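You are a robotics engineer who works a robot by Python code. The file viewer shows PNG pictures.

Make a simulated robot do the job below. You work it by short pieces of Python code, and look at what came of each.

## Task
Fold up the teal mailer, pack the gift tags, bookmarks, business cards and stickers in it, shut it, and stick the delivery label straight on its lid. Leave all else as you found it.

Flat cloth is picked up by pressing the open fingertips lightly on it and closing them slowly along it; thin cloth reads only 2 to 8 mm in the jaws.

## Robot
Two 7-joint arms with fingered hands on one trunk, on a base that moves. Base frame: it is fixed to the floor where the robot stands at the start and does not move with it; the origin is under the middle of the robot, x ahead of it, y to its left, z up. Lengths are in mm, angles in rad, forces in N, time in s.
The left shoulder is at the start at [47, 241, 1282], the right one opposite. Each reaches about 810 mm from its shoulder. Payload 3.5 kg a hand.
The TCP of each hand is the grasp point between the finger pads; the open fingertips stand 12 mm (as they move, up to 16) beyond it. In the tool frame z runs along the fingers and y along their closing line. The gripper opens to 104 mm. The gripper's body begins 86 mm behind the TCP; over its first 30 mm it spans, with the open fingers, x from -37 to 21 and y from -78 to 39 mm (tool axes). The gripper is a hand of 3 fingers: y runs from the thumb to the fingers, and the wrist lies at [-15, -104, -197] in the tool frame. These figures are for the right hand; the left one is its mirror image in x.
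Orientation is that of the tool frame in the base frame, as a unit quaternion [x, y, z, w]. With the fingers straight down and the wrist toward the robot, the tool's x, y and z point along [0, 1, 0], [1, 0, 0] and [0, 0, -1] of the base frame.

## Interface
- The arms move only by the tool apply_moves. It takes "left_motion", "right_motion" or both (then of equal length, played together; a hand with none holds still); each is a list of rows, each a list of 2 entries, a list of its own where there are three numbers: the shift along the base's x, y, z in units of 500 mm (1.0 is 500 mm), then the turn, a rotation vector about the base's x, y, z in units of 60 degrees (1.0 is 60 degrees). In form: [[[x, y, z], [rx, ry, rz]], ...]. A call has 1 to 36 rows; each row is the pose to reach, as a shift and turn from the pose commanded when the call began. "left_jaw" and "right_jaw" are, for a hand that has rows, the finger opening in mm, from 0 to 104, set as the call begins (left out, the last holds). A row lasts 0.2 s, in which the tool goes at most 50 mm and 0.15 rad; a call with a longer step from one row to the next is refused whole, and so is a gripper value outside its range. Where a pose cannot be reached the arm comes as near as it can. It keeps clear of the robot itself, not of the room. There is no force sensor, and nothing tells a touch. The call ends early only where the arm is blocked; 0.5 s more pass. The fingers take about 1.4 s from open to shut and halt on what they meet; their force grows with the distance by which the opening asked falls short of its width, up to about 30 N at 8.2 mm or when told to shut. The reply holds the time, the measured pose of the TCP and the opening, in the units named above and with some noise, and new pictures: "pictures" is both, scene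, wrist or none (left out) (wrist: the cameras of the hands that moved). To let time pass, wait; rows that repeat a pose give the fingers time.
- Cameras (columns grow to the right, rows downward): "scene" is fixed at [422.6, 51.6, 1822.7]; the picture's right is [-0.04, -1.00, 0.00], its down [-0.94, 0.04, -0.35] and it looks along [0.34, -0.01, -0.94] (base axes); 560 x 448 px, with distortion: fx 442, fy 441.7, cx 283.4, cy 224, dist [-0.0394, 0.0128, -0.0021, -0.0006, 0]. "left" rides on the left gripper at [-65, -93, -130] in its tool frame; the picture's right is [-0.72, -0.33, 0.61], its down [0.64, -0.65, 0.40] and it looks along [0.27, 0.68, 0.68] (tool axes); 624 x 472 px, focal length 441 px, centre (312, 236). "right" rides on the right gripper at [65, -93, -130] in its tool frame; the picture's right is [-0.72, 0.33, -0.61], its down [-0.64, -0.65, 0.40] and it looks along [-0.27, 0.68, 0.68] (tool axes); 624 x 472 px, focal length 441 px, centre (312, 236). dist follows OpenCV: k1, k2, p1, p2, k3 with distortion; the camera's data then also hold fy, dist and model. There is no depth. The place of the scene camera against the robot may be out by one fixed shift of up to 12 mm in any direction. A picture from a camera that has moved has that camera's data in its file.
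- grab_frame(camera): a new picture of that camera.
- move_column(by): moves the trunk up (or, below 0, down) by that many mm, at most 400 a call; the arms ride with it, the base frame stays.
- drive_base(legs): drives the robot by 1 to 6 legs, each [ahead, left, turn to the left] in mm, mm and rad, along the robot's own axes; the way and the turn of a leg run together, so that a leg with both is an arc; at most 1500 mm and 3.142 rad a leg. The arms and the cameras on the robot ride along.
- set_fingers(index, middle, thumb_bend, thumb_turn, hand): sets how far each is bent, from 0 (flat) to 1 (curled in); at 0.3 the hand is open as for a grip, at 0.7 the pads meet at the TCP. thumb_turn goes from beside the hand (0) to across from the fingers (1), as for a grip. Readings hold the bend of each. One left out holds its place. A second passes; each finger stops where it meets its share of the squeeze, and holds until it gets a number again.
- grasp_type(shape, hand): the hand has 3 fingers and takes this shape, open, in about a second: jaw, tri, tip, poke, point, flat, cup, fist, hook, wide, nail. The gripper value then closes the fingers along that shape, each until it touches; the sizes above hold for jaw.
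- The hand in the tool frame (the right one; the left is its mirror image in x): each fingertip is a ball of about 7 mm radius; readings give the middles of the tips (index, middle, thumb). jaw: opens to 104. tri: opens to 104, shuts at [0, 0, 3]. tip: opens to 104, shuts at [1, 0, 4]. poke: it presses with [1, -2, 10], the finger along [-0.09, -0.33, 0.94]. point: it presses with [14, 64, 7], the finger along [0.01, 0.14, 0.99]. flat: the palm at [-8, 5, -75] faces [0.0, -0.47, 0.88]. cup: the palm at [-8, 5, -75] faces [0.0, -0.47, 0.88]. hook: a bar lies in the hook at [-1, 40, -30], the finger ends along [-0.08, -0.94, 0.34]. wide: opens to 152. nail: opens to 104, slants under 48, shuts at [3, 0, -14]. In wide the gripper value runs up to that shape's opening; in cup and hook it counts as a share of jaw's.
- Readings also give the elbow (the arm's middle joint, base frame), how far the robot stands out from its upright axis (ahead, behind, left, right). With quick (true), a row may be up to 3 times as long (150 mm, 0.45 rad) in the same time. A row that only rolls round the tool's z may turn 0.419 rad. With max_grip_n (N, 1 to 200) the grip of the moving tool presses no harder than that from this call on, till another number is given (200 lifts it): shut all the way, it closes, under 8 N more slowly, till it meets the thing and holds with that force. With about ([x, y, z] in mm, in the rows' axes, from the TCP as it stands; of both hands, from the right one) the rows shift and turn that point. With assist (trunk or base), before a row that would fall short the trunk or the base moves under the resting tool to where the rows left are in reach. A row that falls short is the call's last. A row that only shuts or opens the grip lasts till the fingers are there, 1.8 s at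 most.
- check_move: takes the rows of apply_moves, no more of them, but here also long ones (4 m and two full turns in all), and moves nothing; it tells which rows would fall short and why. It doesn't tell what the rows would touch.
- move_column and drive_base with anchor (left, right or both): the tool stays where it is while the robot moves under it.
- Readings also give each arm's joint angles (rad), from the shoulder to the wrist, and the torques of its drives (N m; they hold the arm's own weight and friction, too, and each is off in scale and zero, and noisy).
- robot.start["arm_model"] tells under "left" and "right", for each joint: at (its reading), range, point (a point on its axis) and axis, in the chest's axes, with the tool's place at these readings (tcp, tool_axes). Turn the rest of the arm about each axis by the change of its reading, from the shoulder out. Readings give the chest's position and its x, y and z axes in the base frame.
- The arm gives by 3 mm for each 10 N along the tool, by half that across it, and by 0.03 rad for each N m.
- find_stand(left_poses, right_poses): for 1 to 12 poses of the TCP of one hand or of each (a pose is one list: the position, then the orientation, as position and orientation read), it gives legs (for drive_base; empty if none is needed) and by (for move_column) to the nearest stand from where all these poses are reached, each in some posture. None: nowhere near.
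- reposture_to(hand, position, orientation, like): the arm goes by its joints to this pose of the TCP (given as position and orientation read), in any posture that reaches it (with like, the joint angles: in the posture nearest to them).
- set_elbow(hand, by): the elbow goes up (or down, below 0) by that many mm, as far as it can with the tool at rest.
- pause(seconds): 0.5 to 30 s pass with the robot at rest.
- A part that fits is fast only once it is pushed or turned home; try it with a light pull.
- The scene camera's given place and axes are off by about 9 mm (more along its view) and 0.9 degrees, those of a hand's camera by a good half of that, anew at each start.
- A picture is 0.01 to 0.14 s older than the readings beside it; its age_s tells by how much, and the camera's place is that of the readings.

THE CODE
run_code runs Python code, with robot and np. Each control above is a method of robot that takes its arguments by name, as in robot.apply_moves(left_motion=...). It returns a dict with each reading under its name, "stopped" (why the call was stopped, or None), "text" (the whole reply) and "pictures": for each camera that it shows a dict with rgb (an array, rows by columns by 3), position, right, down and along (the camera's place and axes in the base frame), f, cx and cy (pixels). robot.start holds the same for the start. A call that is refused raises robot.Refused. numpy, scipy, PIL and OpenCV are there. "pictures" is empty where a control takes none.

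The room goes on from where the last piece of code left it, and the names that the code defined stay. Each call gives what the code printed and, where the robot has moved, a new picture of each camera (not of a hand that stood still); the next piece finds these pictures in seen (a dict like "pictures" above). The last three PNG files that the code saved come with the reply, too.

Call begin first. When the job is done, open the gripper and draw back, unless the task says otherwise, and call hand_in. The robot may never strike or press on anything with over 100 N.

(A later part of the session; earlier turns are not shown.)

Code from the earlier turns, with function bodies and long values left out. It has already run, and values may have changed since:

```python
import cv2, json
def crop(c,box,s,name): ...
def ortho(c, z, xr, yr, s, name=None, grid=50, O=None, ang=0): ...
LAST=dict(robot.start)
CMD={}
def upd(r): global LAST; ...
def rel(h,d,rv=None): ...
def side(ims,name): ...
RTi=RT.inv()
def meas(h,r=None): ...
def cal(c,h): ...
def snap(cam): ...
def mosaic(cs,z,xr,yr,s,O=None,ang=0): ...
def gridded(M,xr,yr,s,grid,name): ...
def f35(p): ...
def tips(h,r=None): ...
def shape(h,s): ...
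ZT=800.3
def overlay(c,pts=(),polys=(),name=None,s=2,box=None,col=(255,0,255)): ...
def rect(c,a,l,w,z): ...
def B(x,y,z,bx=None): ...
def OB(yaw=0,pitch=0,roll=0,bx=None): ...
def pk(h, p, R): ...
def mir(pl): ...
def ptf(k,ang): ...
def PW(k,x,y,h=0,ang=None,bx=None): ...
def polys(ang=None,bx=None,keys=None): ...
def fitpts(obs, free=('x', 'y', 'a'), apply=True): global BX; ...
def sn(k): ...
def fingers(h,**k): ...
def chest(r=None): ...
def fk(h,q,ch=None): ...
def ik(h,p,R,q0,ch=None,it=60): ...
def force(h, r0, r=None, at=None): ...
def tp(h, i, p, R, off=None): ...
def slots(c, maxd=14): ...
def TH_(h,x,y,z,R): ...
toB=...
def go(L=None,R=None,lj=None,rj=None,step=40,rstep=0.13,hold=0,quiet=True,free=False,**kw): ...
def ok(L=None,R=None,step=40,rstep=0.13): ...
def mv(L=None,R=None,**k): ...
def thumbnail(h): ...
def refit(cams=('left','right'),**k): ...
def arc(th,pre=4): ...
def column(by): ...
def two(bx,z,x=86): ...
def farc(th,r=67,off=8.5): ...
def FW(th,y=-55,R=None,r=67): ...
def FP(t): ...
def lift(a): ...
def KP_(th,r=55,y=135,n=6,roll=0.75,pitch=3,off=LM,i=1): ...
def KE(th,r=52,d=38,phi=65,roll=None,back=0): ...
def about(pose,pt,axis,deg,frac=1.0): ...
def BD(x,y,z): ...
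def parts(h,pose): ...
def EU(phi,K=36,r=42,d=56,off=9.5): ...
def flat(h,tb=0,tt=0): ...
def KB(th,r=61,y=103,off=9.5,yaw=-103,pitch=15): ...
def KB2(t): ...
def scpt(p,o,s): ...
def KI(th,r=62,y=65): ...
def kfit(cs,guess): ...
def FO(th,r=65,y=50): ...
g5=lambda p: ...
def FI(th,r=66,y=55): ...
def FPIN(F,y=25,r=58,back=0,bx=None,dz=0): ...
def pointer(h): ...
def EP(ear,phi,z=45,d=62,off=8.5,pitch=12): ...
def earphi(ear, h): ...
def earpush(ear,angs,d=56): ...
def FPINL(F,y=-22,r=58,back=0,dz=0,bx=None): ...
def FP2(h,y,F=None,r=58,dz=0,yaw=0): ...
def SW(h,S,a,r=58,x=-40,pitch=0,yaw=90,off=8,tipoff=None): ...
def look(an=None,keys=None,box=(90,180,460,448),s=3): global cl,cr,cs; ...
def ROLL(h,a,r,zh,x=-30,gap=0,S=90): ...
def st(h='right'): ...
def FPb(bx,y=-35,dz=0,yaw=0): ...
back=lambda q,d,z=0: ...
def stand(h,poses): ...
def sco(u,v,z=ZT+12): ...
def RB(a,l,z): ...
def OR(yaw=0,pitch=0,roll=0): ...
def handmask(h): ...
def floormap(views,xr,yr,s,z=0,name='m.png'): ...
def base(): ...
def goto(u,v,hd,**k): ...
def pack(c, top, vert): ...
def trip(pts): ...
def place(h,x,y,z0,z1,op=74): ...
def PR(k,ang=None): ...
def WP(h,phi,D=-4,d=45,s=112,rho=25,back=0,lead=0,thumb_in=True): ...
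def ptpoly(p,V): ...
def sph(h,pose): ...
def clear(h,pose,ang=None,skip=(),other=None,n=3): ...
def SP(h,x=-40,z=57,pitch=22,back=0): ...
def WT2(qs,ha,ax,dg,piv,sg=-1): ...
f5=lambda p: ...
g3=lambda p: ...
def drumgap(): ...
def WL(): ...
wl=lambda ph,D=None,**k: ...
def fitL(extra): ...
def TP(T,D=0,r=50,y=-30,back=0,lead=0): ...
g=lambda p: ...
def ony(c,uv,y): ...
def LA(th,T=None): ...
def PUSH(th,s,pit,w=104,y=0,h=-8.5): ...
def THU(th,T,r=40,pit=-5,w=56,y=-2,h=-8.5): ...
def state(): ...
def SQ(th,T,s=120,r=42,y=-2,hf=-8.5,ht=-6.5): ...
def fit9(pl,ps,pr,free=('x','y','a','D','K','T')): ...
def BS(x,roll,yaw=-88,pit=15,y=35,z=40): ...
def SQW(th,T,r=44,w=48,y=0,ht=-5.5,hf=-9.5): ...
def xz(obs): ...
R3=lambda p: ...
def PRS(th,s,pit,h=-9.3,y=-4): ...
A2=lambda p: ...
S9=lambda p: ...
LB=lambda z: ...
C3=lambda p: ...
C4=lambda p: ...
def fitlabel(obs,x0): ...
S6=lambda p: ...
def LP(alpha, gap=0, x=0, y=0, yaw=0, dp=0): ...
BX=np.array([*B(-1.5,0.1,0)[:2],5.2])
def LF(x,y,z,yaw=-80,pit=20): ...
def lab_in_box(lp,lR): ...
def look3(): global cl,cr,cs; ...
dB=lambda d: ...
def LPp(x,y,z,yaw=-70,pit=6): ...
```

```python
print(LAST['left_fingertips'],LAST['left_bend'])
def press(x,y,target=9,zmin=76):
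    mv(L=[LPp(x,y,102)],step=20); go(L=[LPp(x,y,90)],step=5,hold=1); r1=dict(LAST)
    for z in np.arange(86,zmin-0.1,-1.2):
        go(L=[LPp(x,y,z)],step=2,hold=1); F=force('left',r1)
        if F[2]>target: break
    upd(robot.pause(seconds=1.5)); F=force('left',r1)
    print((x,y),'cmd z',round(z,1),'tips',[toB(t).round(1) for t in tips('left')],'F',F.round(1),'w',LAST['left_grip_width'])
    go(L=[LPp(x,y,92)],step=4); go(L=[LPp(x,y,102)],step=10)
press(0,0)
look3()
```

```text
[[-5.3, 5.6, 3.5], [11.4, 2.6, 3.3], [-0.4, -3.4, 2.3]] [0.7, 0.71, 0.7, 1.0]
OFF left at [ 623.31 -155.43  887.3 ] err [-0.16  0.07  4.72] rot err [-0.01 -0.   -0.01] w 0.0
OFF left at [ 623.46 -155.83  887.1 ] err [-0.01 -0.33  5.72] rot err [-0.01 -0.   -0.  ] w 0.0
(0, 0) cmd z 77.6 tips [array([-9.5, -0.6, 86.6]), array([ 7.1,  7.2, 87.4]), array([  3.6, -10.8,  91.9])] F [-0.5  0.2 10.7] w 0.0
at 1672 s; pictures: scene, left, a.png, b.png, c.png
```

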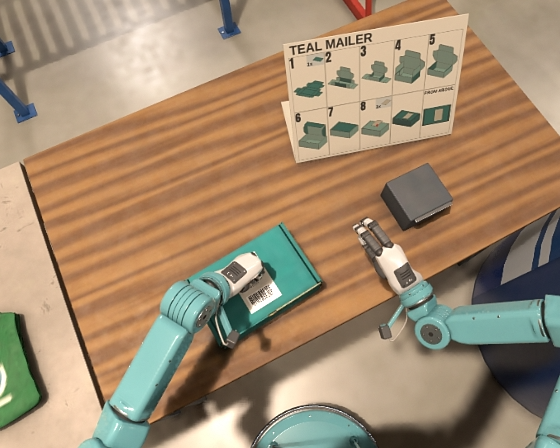

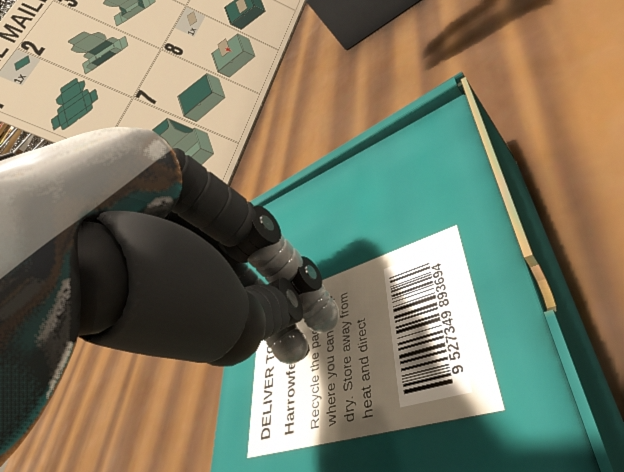

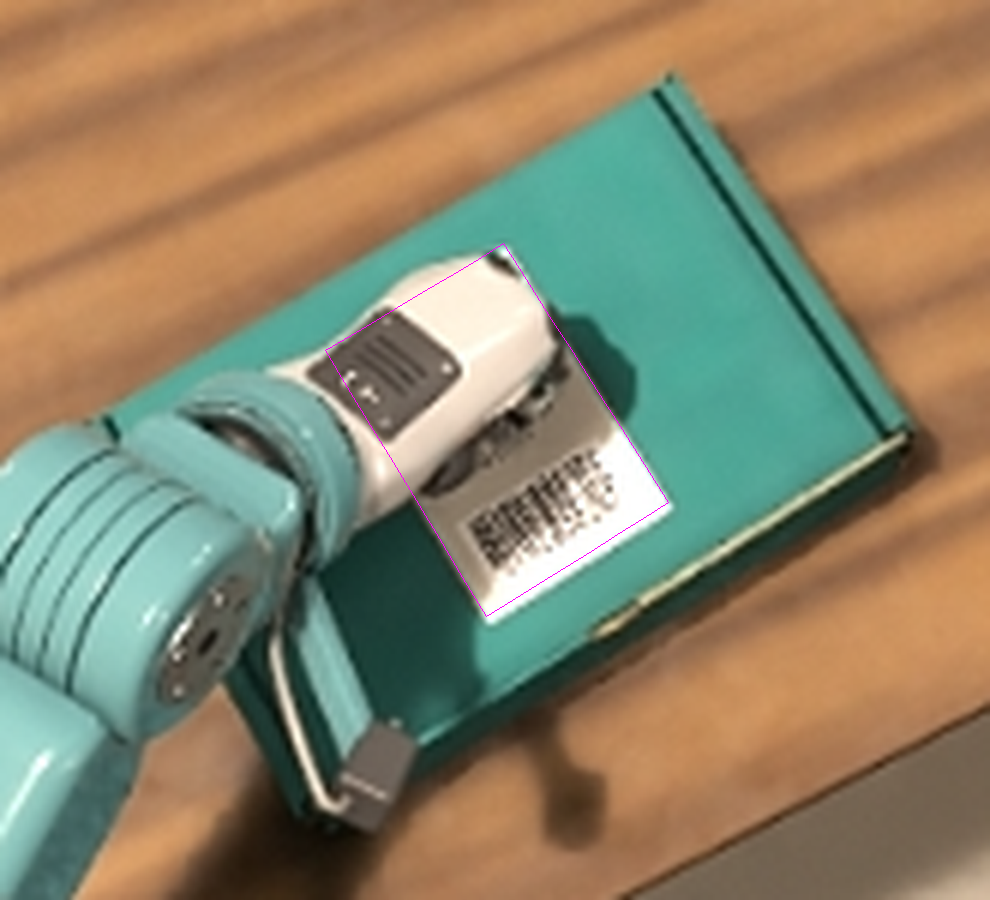

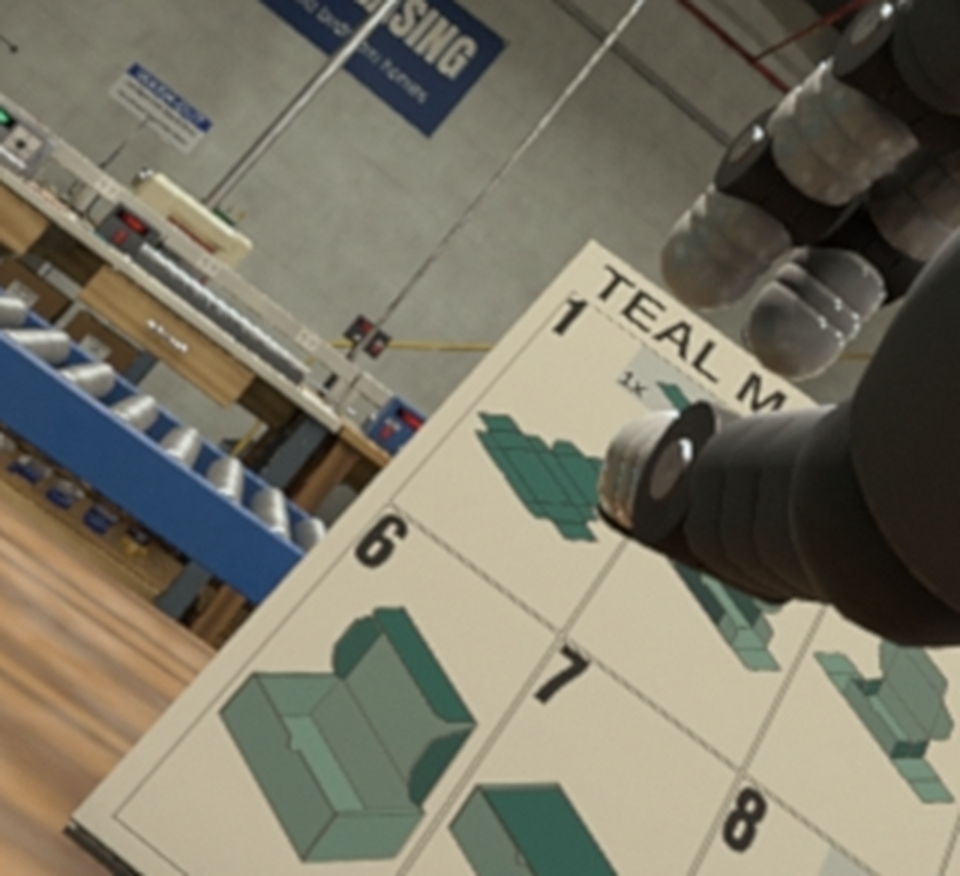

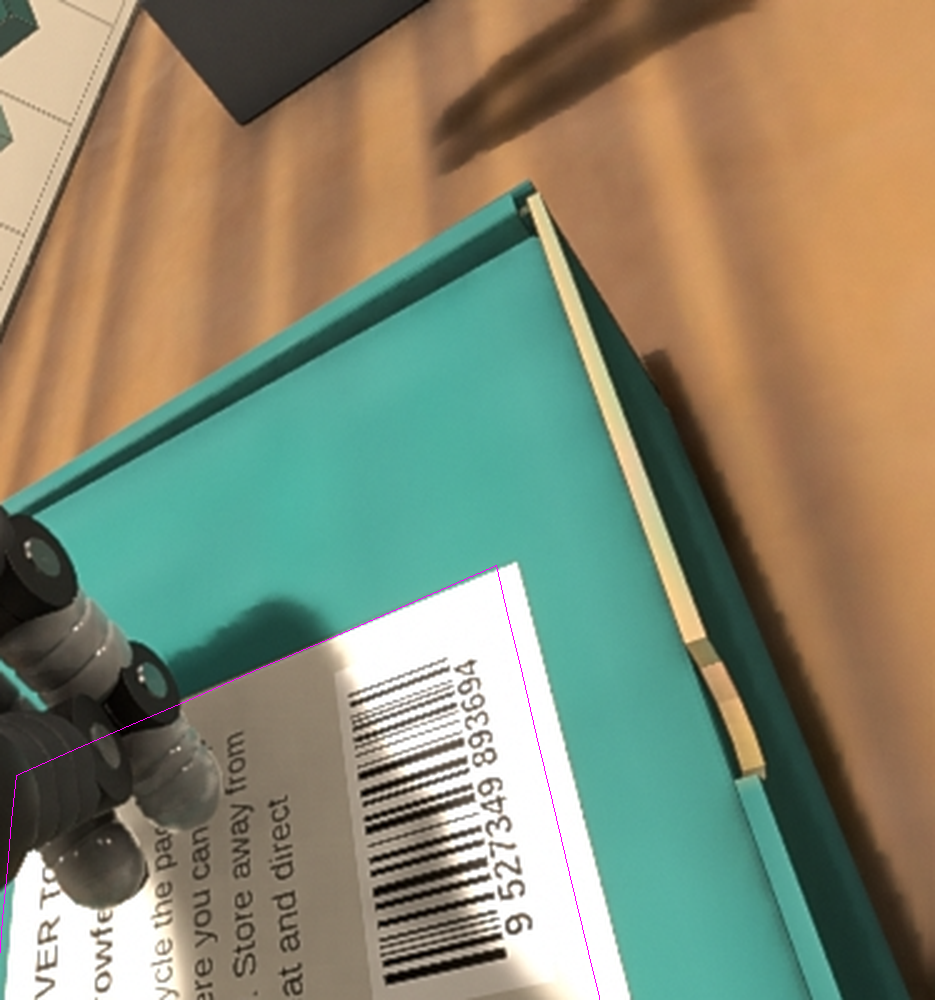

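```python
go(L=[LPp(0,0,115)],lj=30,hold=4); go(lj=6,hold=4); print(LAST['left_fingertips'])
import io,contextlib
for x,y in [(42,18),(42,-18),(-42,-18),(-42,18)]:
    buf=io.StringIO()
    with contextlib.redirect_stdout(buf): press(x,y,target=8,zmin=77)
    print([l for l in buf.getvalue().splitlines() if not l.startswith('OFF')])
mv(L=[LPp(30,70,150)])
look3()
```

```text
[[-6.0, -2.2, -0.7], [10.0, -4.2, -3.5], [1.0, 9.5, -4.8]]
['(42, 18) cmd z 77.6 tips [array([34.5, 20. , 89.1]), array([48.8, 26.9, 90.9]), array([45.3, 11.7, 93.7])] F [-1.   2.4  9.6] w 3.2']
['(42, -18) cmd z 78.8 tips [array([ 32.8, -17.2,  88.1]), array([ 47.7, -10.4,  90.3]), array([ 44.2, -25.5,  93.2])] F [0.1 2.  8.6] w 3.5']
['(-42, -18) cmd z 77.6 tips [array([-50.4, -17.7,  85.6]), array([-35.7,  -9.9,  88.2]), array([-39.1, -25. ,  91. ])] F [-0.1  1.2  3.9] w 3.5']
['(-42, 18) cmd z 80.0 tips [array([-50.7,  19.1,  85.3]), array([-35.3,  25.4,  88.1]), array([-38.7,  10.2,  90.9])] F [0.1 1.1 6.5] w 3.5']
at 1714 s; pictures: scene, left, a.png, b.png, c.png
```

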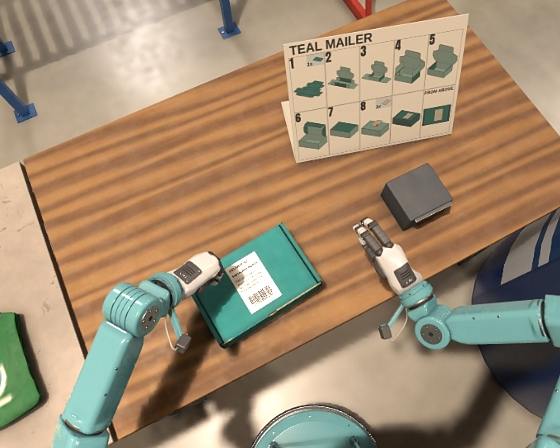

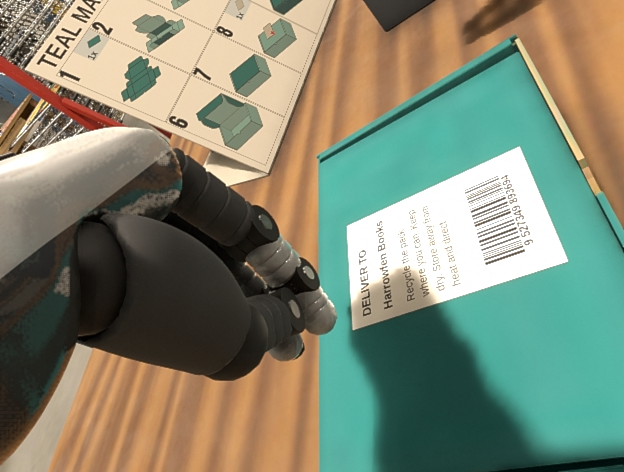

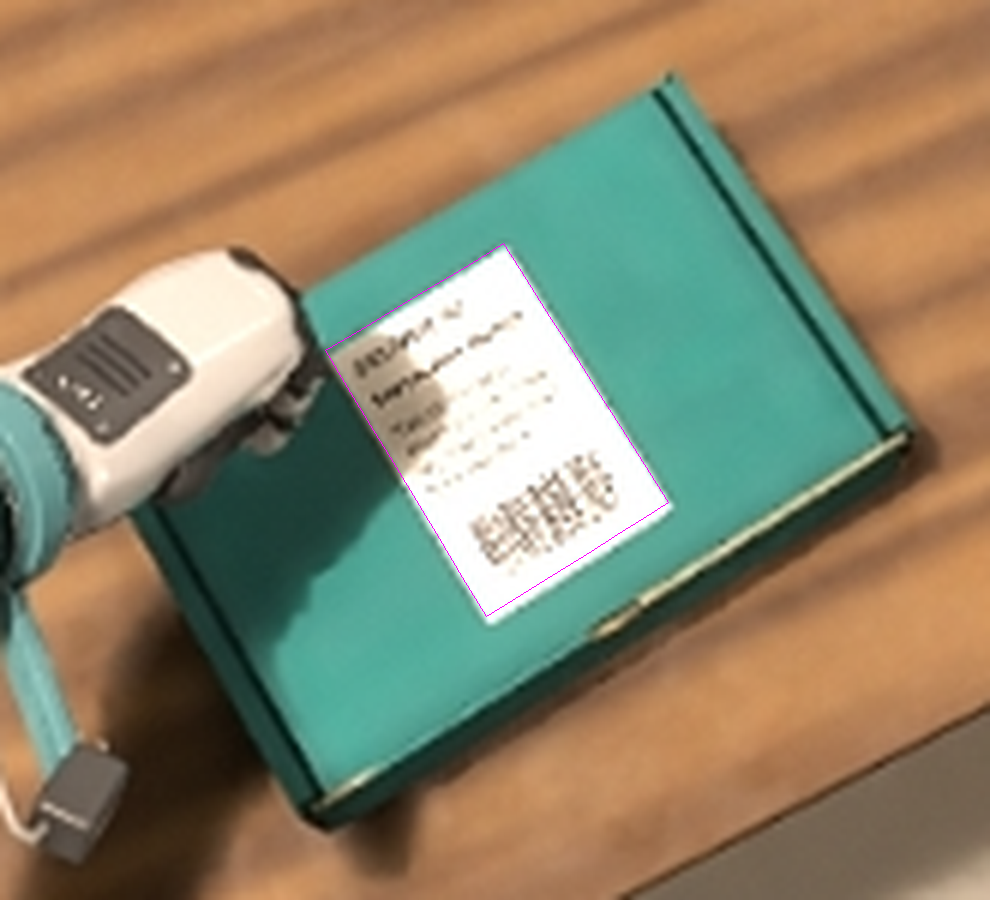

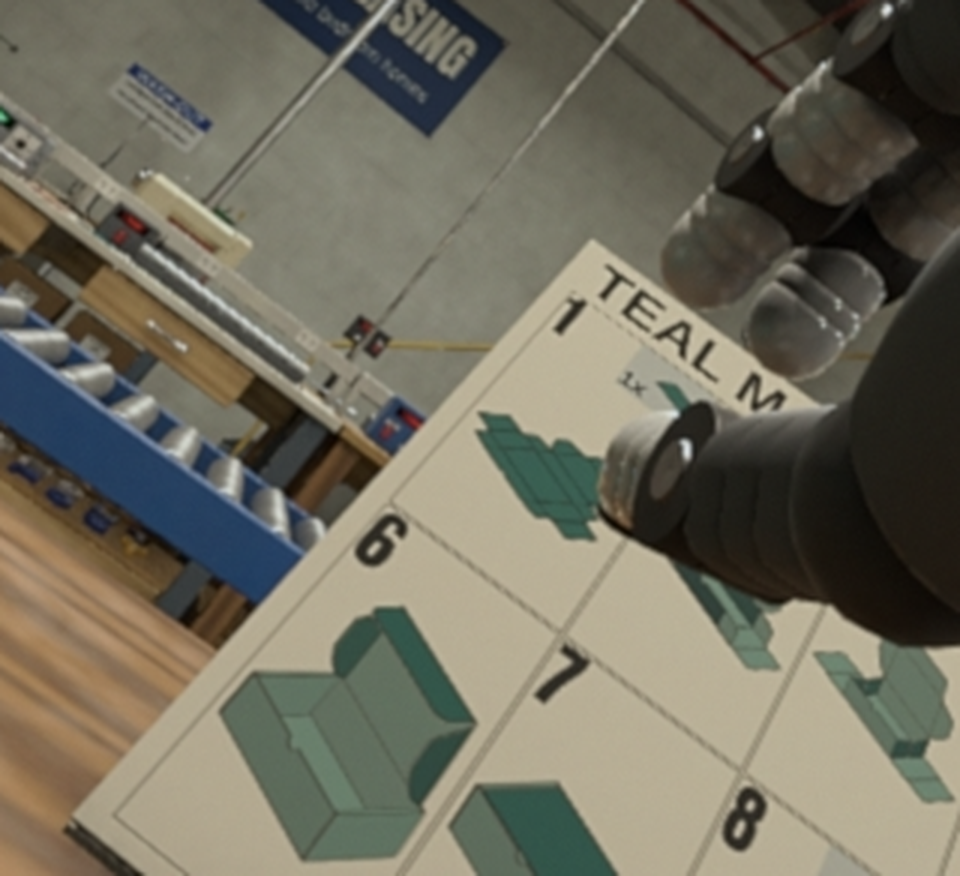

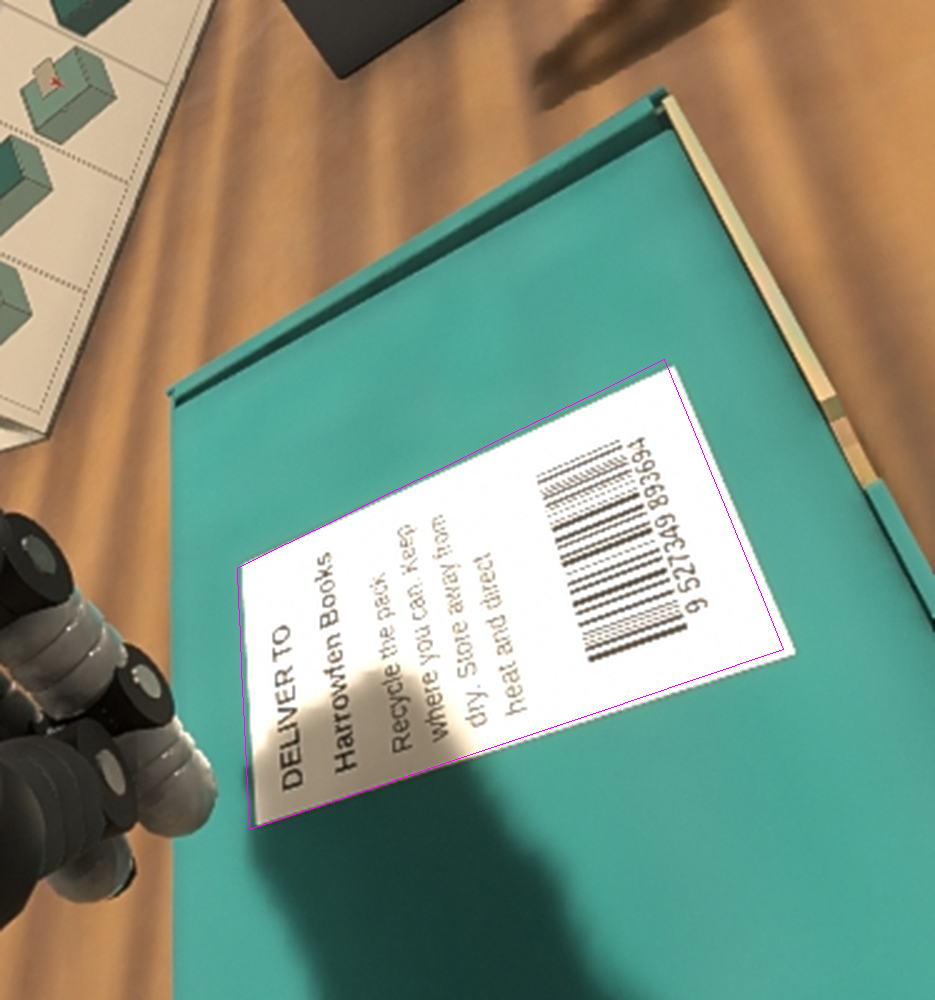

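```python
mv(L=[LPp(20,110,185)])
go(lj=104,hold=8,max_grip_n=200); print(LAST['left_fingertips'],LAST['left_bend'],LAST['left_grip_width'])
```

```text
[[-5.9, 54.8, 4.1], [12.5, 58.7, 3.9], [-0.1, -59.0, 1.6]] [0.32, 0.3, 0.3, 0.97] 102.9
at 1718 s; pictures: scene, left
```

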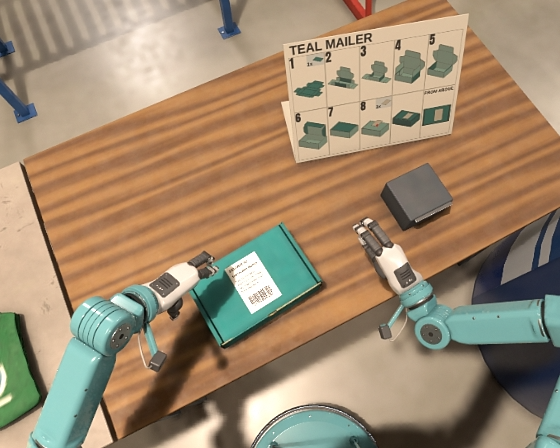

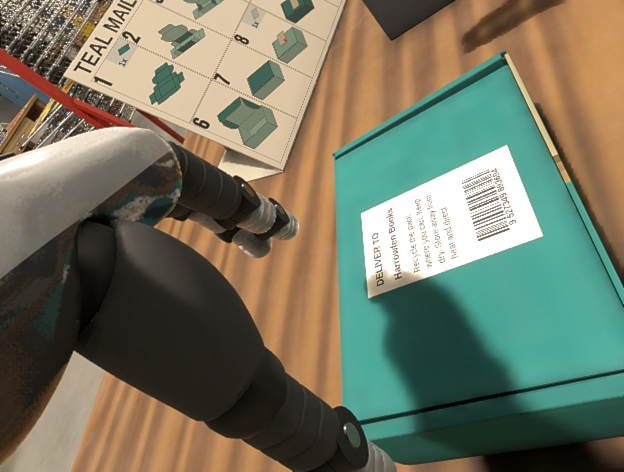

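```python
go(lj=38,hold=5); print(LAST['left_fingertips'])
def LPp(x,y,z,yaw=-80,pit=0): 
    R=OB(yaw,pit); return (B(x,y,z)-R.apply([1,0,3.5]),R)
print(ok(L=[LPp(0,0,110),LPp(-42,0,85),LPp(42,0,85)]))
for x,y in [(-42,0),(-14,0),(14,0),(40,0)]:
    buf=io.StringIO()
    with contextlib.redirect_stdout(buf): press(x,y,target=10,zmin=76)
    print([l for l in buf.getvalue().splitlines() if not l.startswith('OFF')])
cl0=snap('left'); cs0=snap('scene')
```

```text
[[-6.5, 25.8, 3.8], [11.0, 25.7, 3.7], [0.2, -27.0, 2.4]]
True
['(-42, 0) cmd z 81.2 tips [array([-43.1, -28. ,  84.8]), array([-26. , -23.4,  84.4]), array([-46.5,  25.3,  86.2])] F [-0.1  1.9 11.4] w 38.2']
['(-14, 0) cmd z 82.4 tips [array([-14.9, -28.7,  86.2]), array([  2.2, -25.4,  86.2]), array([-18.5,  24.4,  87.3])] F [-0.6  1.6 12. ] w 38.3']
['(14, 0) cmd z 82.4 tips [array([ 12.7, -28.5,  86.8]), array([ 30.4, -25.1,  86.8]), array([ 9.6, 24.7, 87.5])] F [ 0.3  0.4 13.2] w 39.5']
['(40, 0) cmd z 82.4 tips [array([ 41.2, -28.7,  87.1]), array([ 57.3, -24.5,  87.4]), array([38. , 25.6, 88.1])] F [ 2.9 -1.1 10.5] w 38.5']
at 1755 s; pictures: scene, left
```

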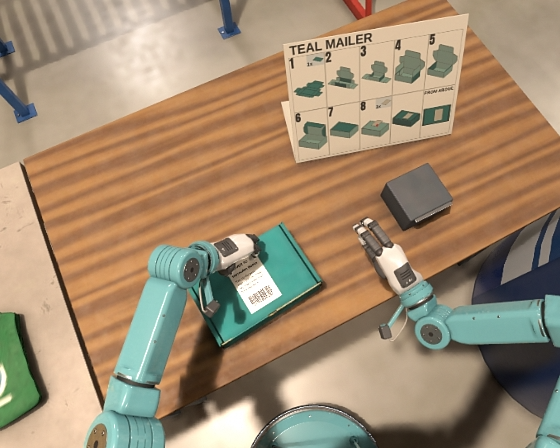

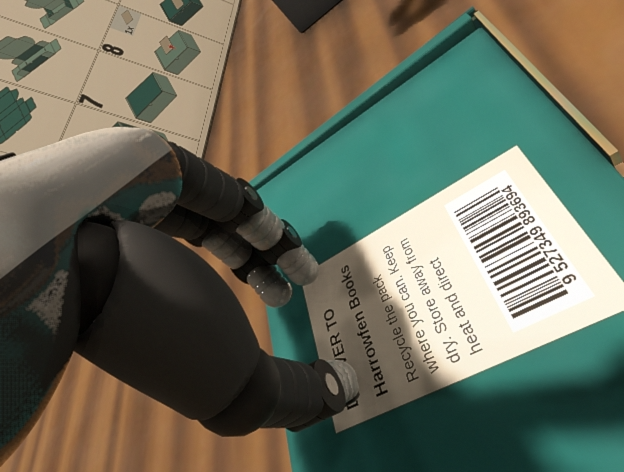

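```python
view=LPp(20,110,185,yaw=-70,pit=6)
mv(L=[view]); va=snap('left')
mv(L=[LPp(0,0,104)],step=25); go(L=[LPp(0,0,90)],step=5,hold=1); r1=dict(LAST)
for z in np.arange(88,82,-0.7):
    go(L=[LPp(0,0,z)],step=2,hold=1); F=force('left',r1)
    if F[2]>2.5: break
print(z,F.round(1))
go(L=[LPp(7,0,z)],step=1.5,hold=2); print(force('left',r1).round(1),[toB(t).round(1) for t in tips('left')])
go(L=[LPp(7,0,104)],step=5)
mv(L=[view]); vb=snap('left')
oa=ortho(va,ZT+78,(-100,100),(-140,140),2.2,None,0,O=BX[:2],ang=np.radians(BX[2])); ob=ortho(vb,ZT+78,(-100,100),(-140,140),2.2,None,0,O=BX[:2],ang=np.radians(BX[2]))
side([oa,ob],'a.png')
```

```text
85.89999999999999 [-0.2 -1.9  6.1]
[-0.8 -0.5  6.1] [array([  2.5, -25.1,  85.9]), array([ 19.6, -21.6,  86.4]), array([-0.1, 27.9, 87.4])]
OFF left at [629.04 -45.05 990.  ] err [-4.37 -0.91  1.22] rot err [0.01 0.   0.  ] w 37.9
at 1768 s; pictures: scene, left, a.png
```

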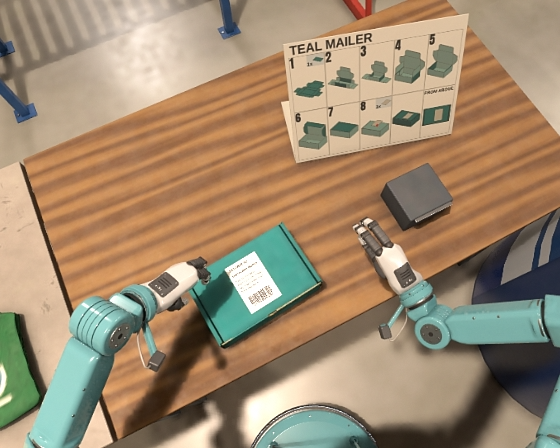

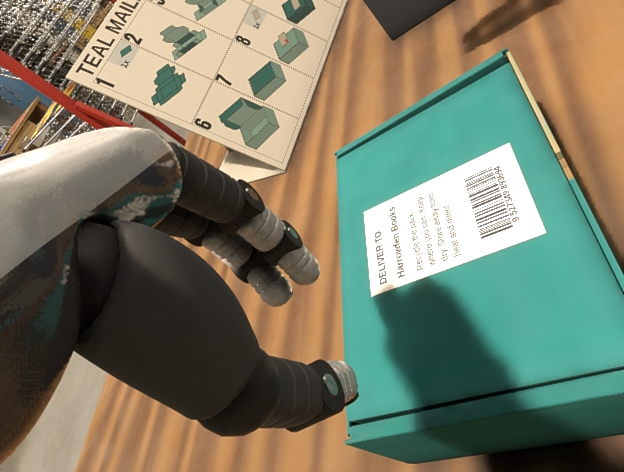

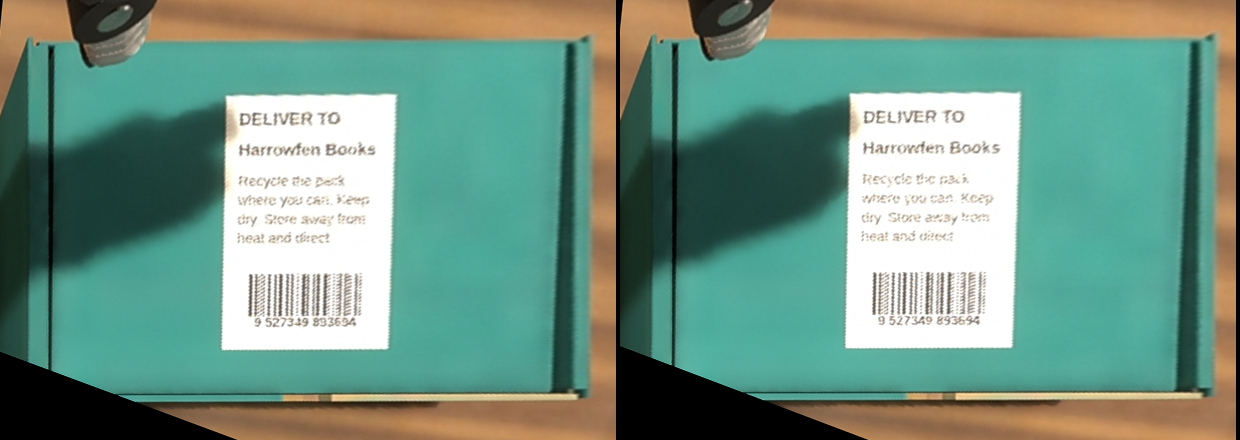

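```python
mv(L=[LPp(-5,0,104)],step=25); go(L=[LPp(-5,0,90)],step=5,hold=1); r1=dict(LAST)
for z in np.arange(88,82,-0.7):
    go(L=[LPp(-5,0,z)],step=2,hold=1); F=force('left',r1)
    if F[2]>2.5: break
print(z,F.round(1),[toB(t).round(1) for t in tips('left')])
go(L=[LPp(11,0,z)],step=2,hold=2); print(force('left',r1).round(1),[toB(t).round(1) for t in tips('left')])
go(L=[LPp(11,0,104)],step=5)
mv(L=[view]); vb=snap('left')
ob=ortho(vb,ZT+78,(-100,100),(-140,140),2.2,None,0,O=BX[:2],ang=np.radians(BX[2]))
side([oa,ob],'a.png')
```

```text
OFF left at [ 622.25 -153.18  906.4 ] err [ 3.66  2.93 -1.4 ] rot err [-0. -0. -0.] w 37.9
85.19999999999999 [ 2.5 -1.1  3.6] [array([ -7.3, -29.3,  87.9]), array([  9.9, -24.8,  86.1]), array([-10. ,  24.5,  87.4])]
[-0.4 -1.6  3.3] [array([  8.3, -29.3,  88.8]), array([ 26.2, -26.4,  87.2]), array([ 5.8, 24.5, 88.3])]
at 1779 s; pictures: scene, a.png
```

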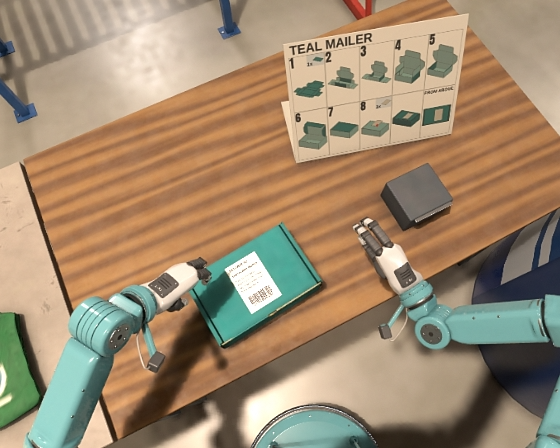

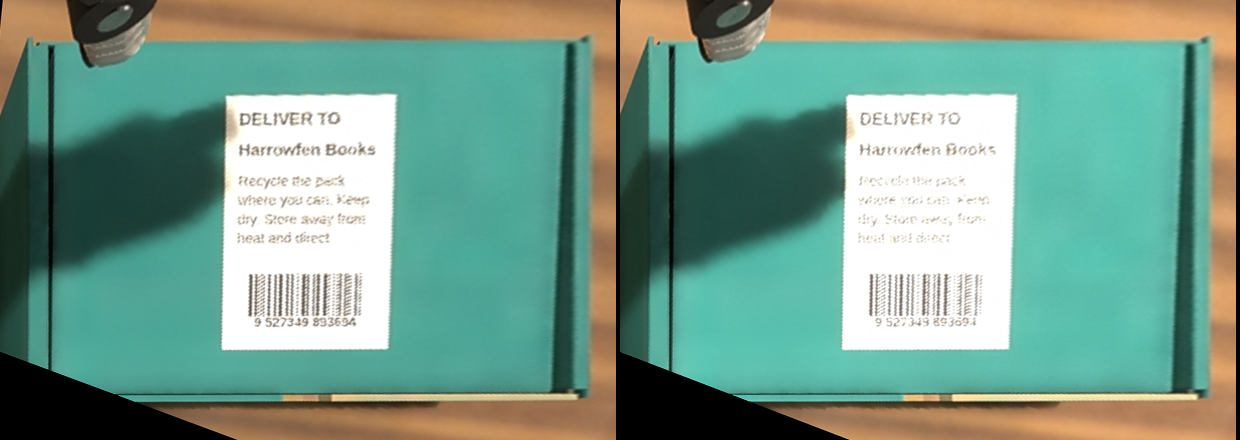

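```python
mv(L=[(B(-40,270,240),OB(-50,15))],lj=104)
go(rj=104,hold=5,max_grip_n=200)
mv(R=[(B(-70,-260,240),OB(0,62))])
upd(robot.pause(seconds=10))
cs=snap('scene'); cl=snap('left')
print(LAST['left_grip_width'],LAST['right_grip_width'],drumgap())
side([robot.start['pictures']['scene']['rgb'],cs['rgb']],'a.png')
ortho(cs,ZT+77.5,(-110,110),(-150,150),3.5,'b.png',0,O=BX[:2],ang=np.radians(BX[2]))
crop(cl,(300,0,624,330),3,'c.png')
# label angle against the lid's side gaps, from the scene picture
I=np.array(ortho(cs,ZT+77.5,(-110,110),(-150,150),3.5,None,0,O=BX[:2],ang=np.radians(BX[2]))).astype(float)
m=(I[...,0]>190)&(I[...,2]>190); n,lab,stt,cen=cv2.connectedComponentsWithStats(m.astype(np.uint8)); k=1+np.argmax(stt[1:,4])
r=cv2.minAreaRect(np.argwhere(lab==k)[:,::-1].astype(np.float32)); print('label centre x,y',110-r[0][1]/3.5,150-r[0][0]/3.5,'size',np.array(r[1])/3.5,'angle',r[2])
for y0 in (117,-117):
    c0=int((150-y0)*3.5); rows=np.arange(int(45*3.5),int(175*3.5),5); g=I[rows,c0-18:c0+19,1]; w=np.clip(g.max(1,keepdims=True)*0.85-g,0,None)
    cc=(w*np.arange(-18,19)).sum(1)/w.sum(1); print('gap',y0-cc.mean()/3.5,'angle',np.degrees(np.polyfit(rows,cc,1)[0]).round(2))
```

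```text
97.6 103.2 (262, 1201)
label centre x,y -2.428553989955361 0.0 size [ 77.71 116.86] angle -0.0
gap 118.57561890429926 angle -0.04
gap -118.11717539276766 angle -0.26
at 1795 s; pictures: scene, right, left, a.png, b.png, c.png
```

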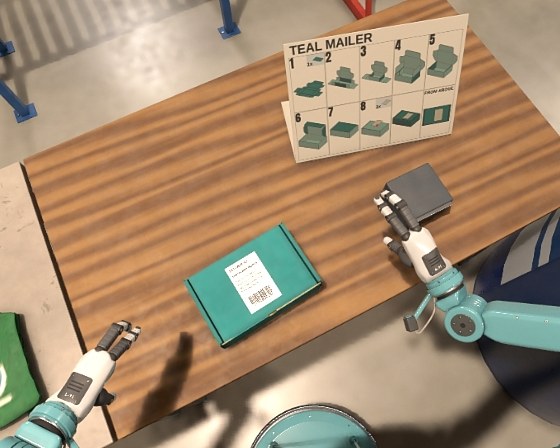

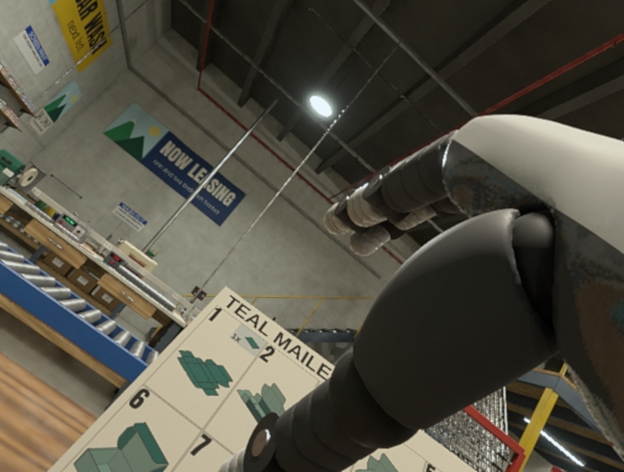

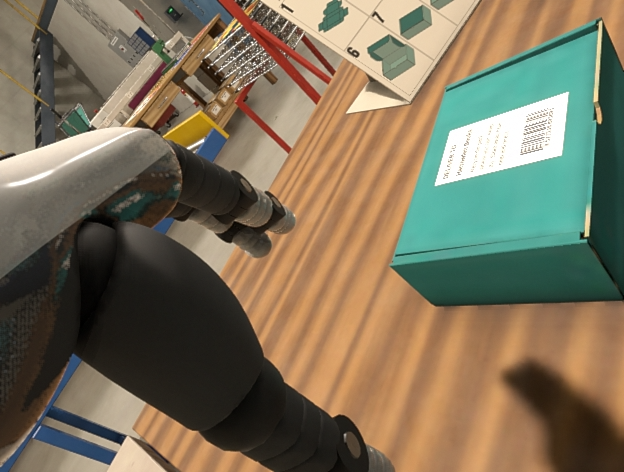

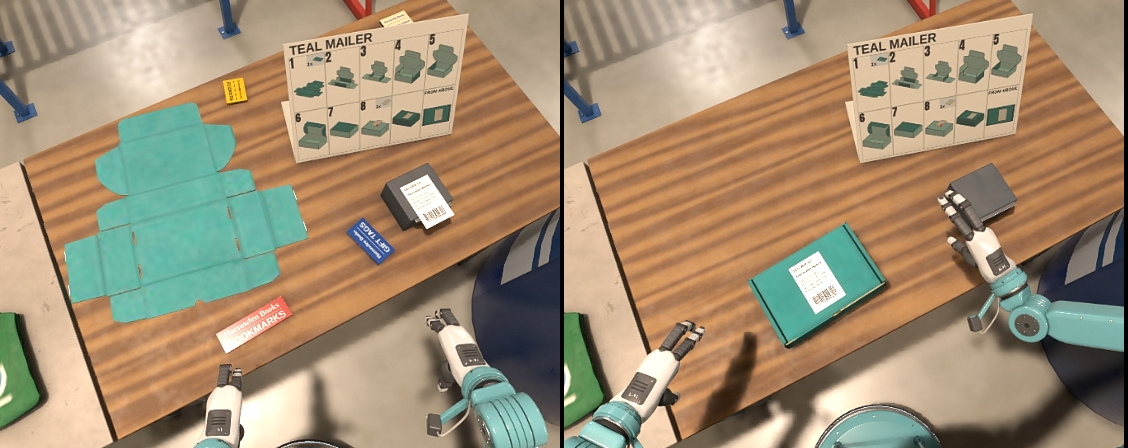

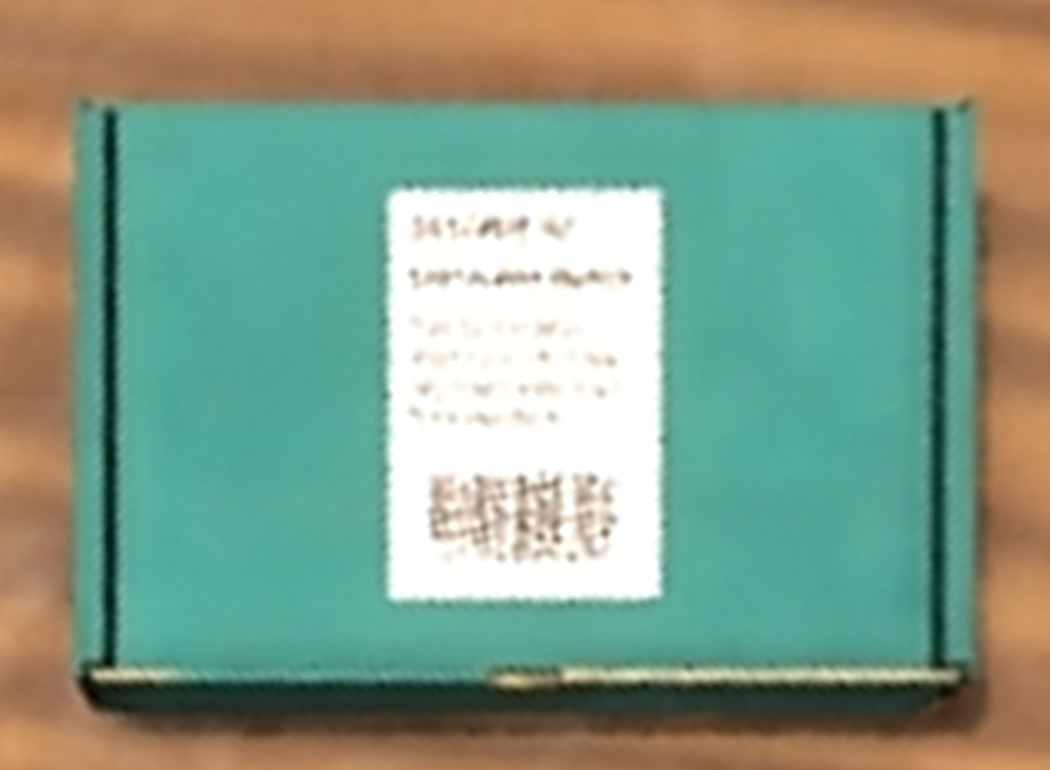

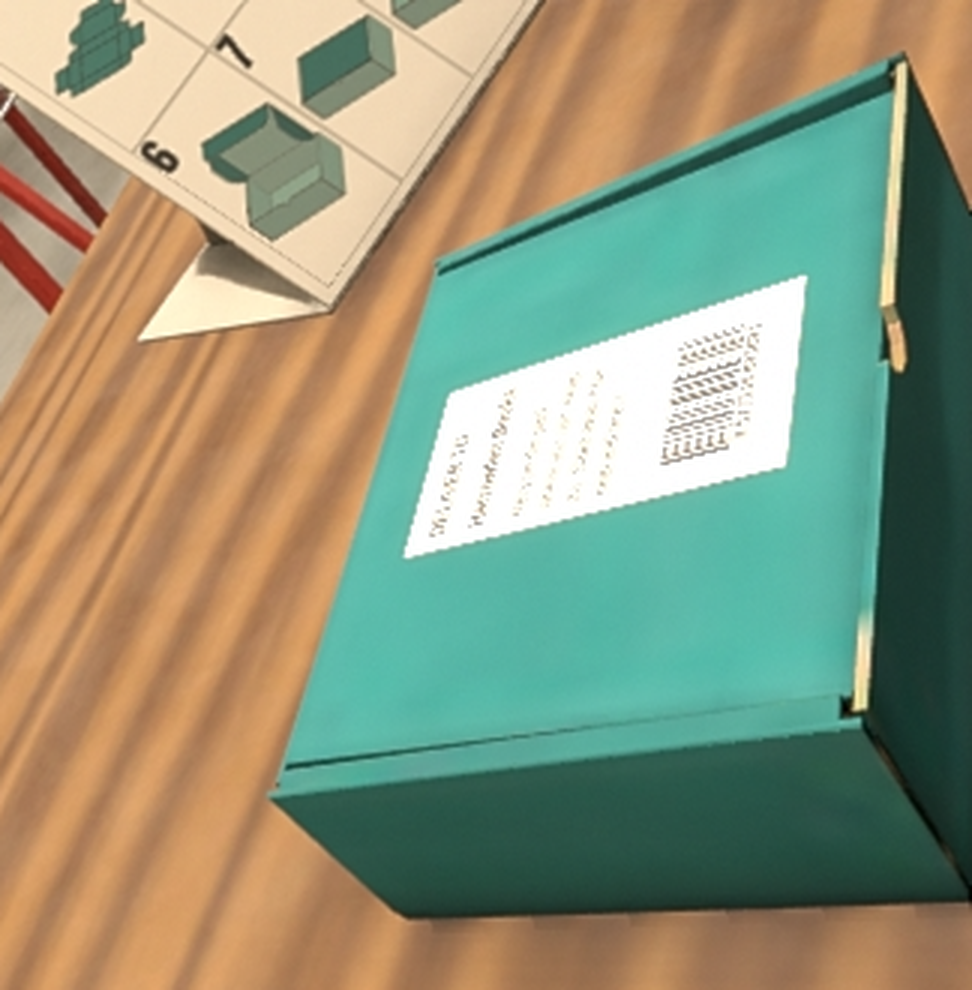

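Request:
hand_in()

```text
Handed in.
```

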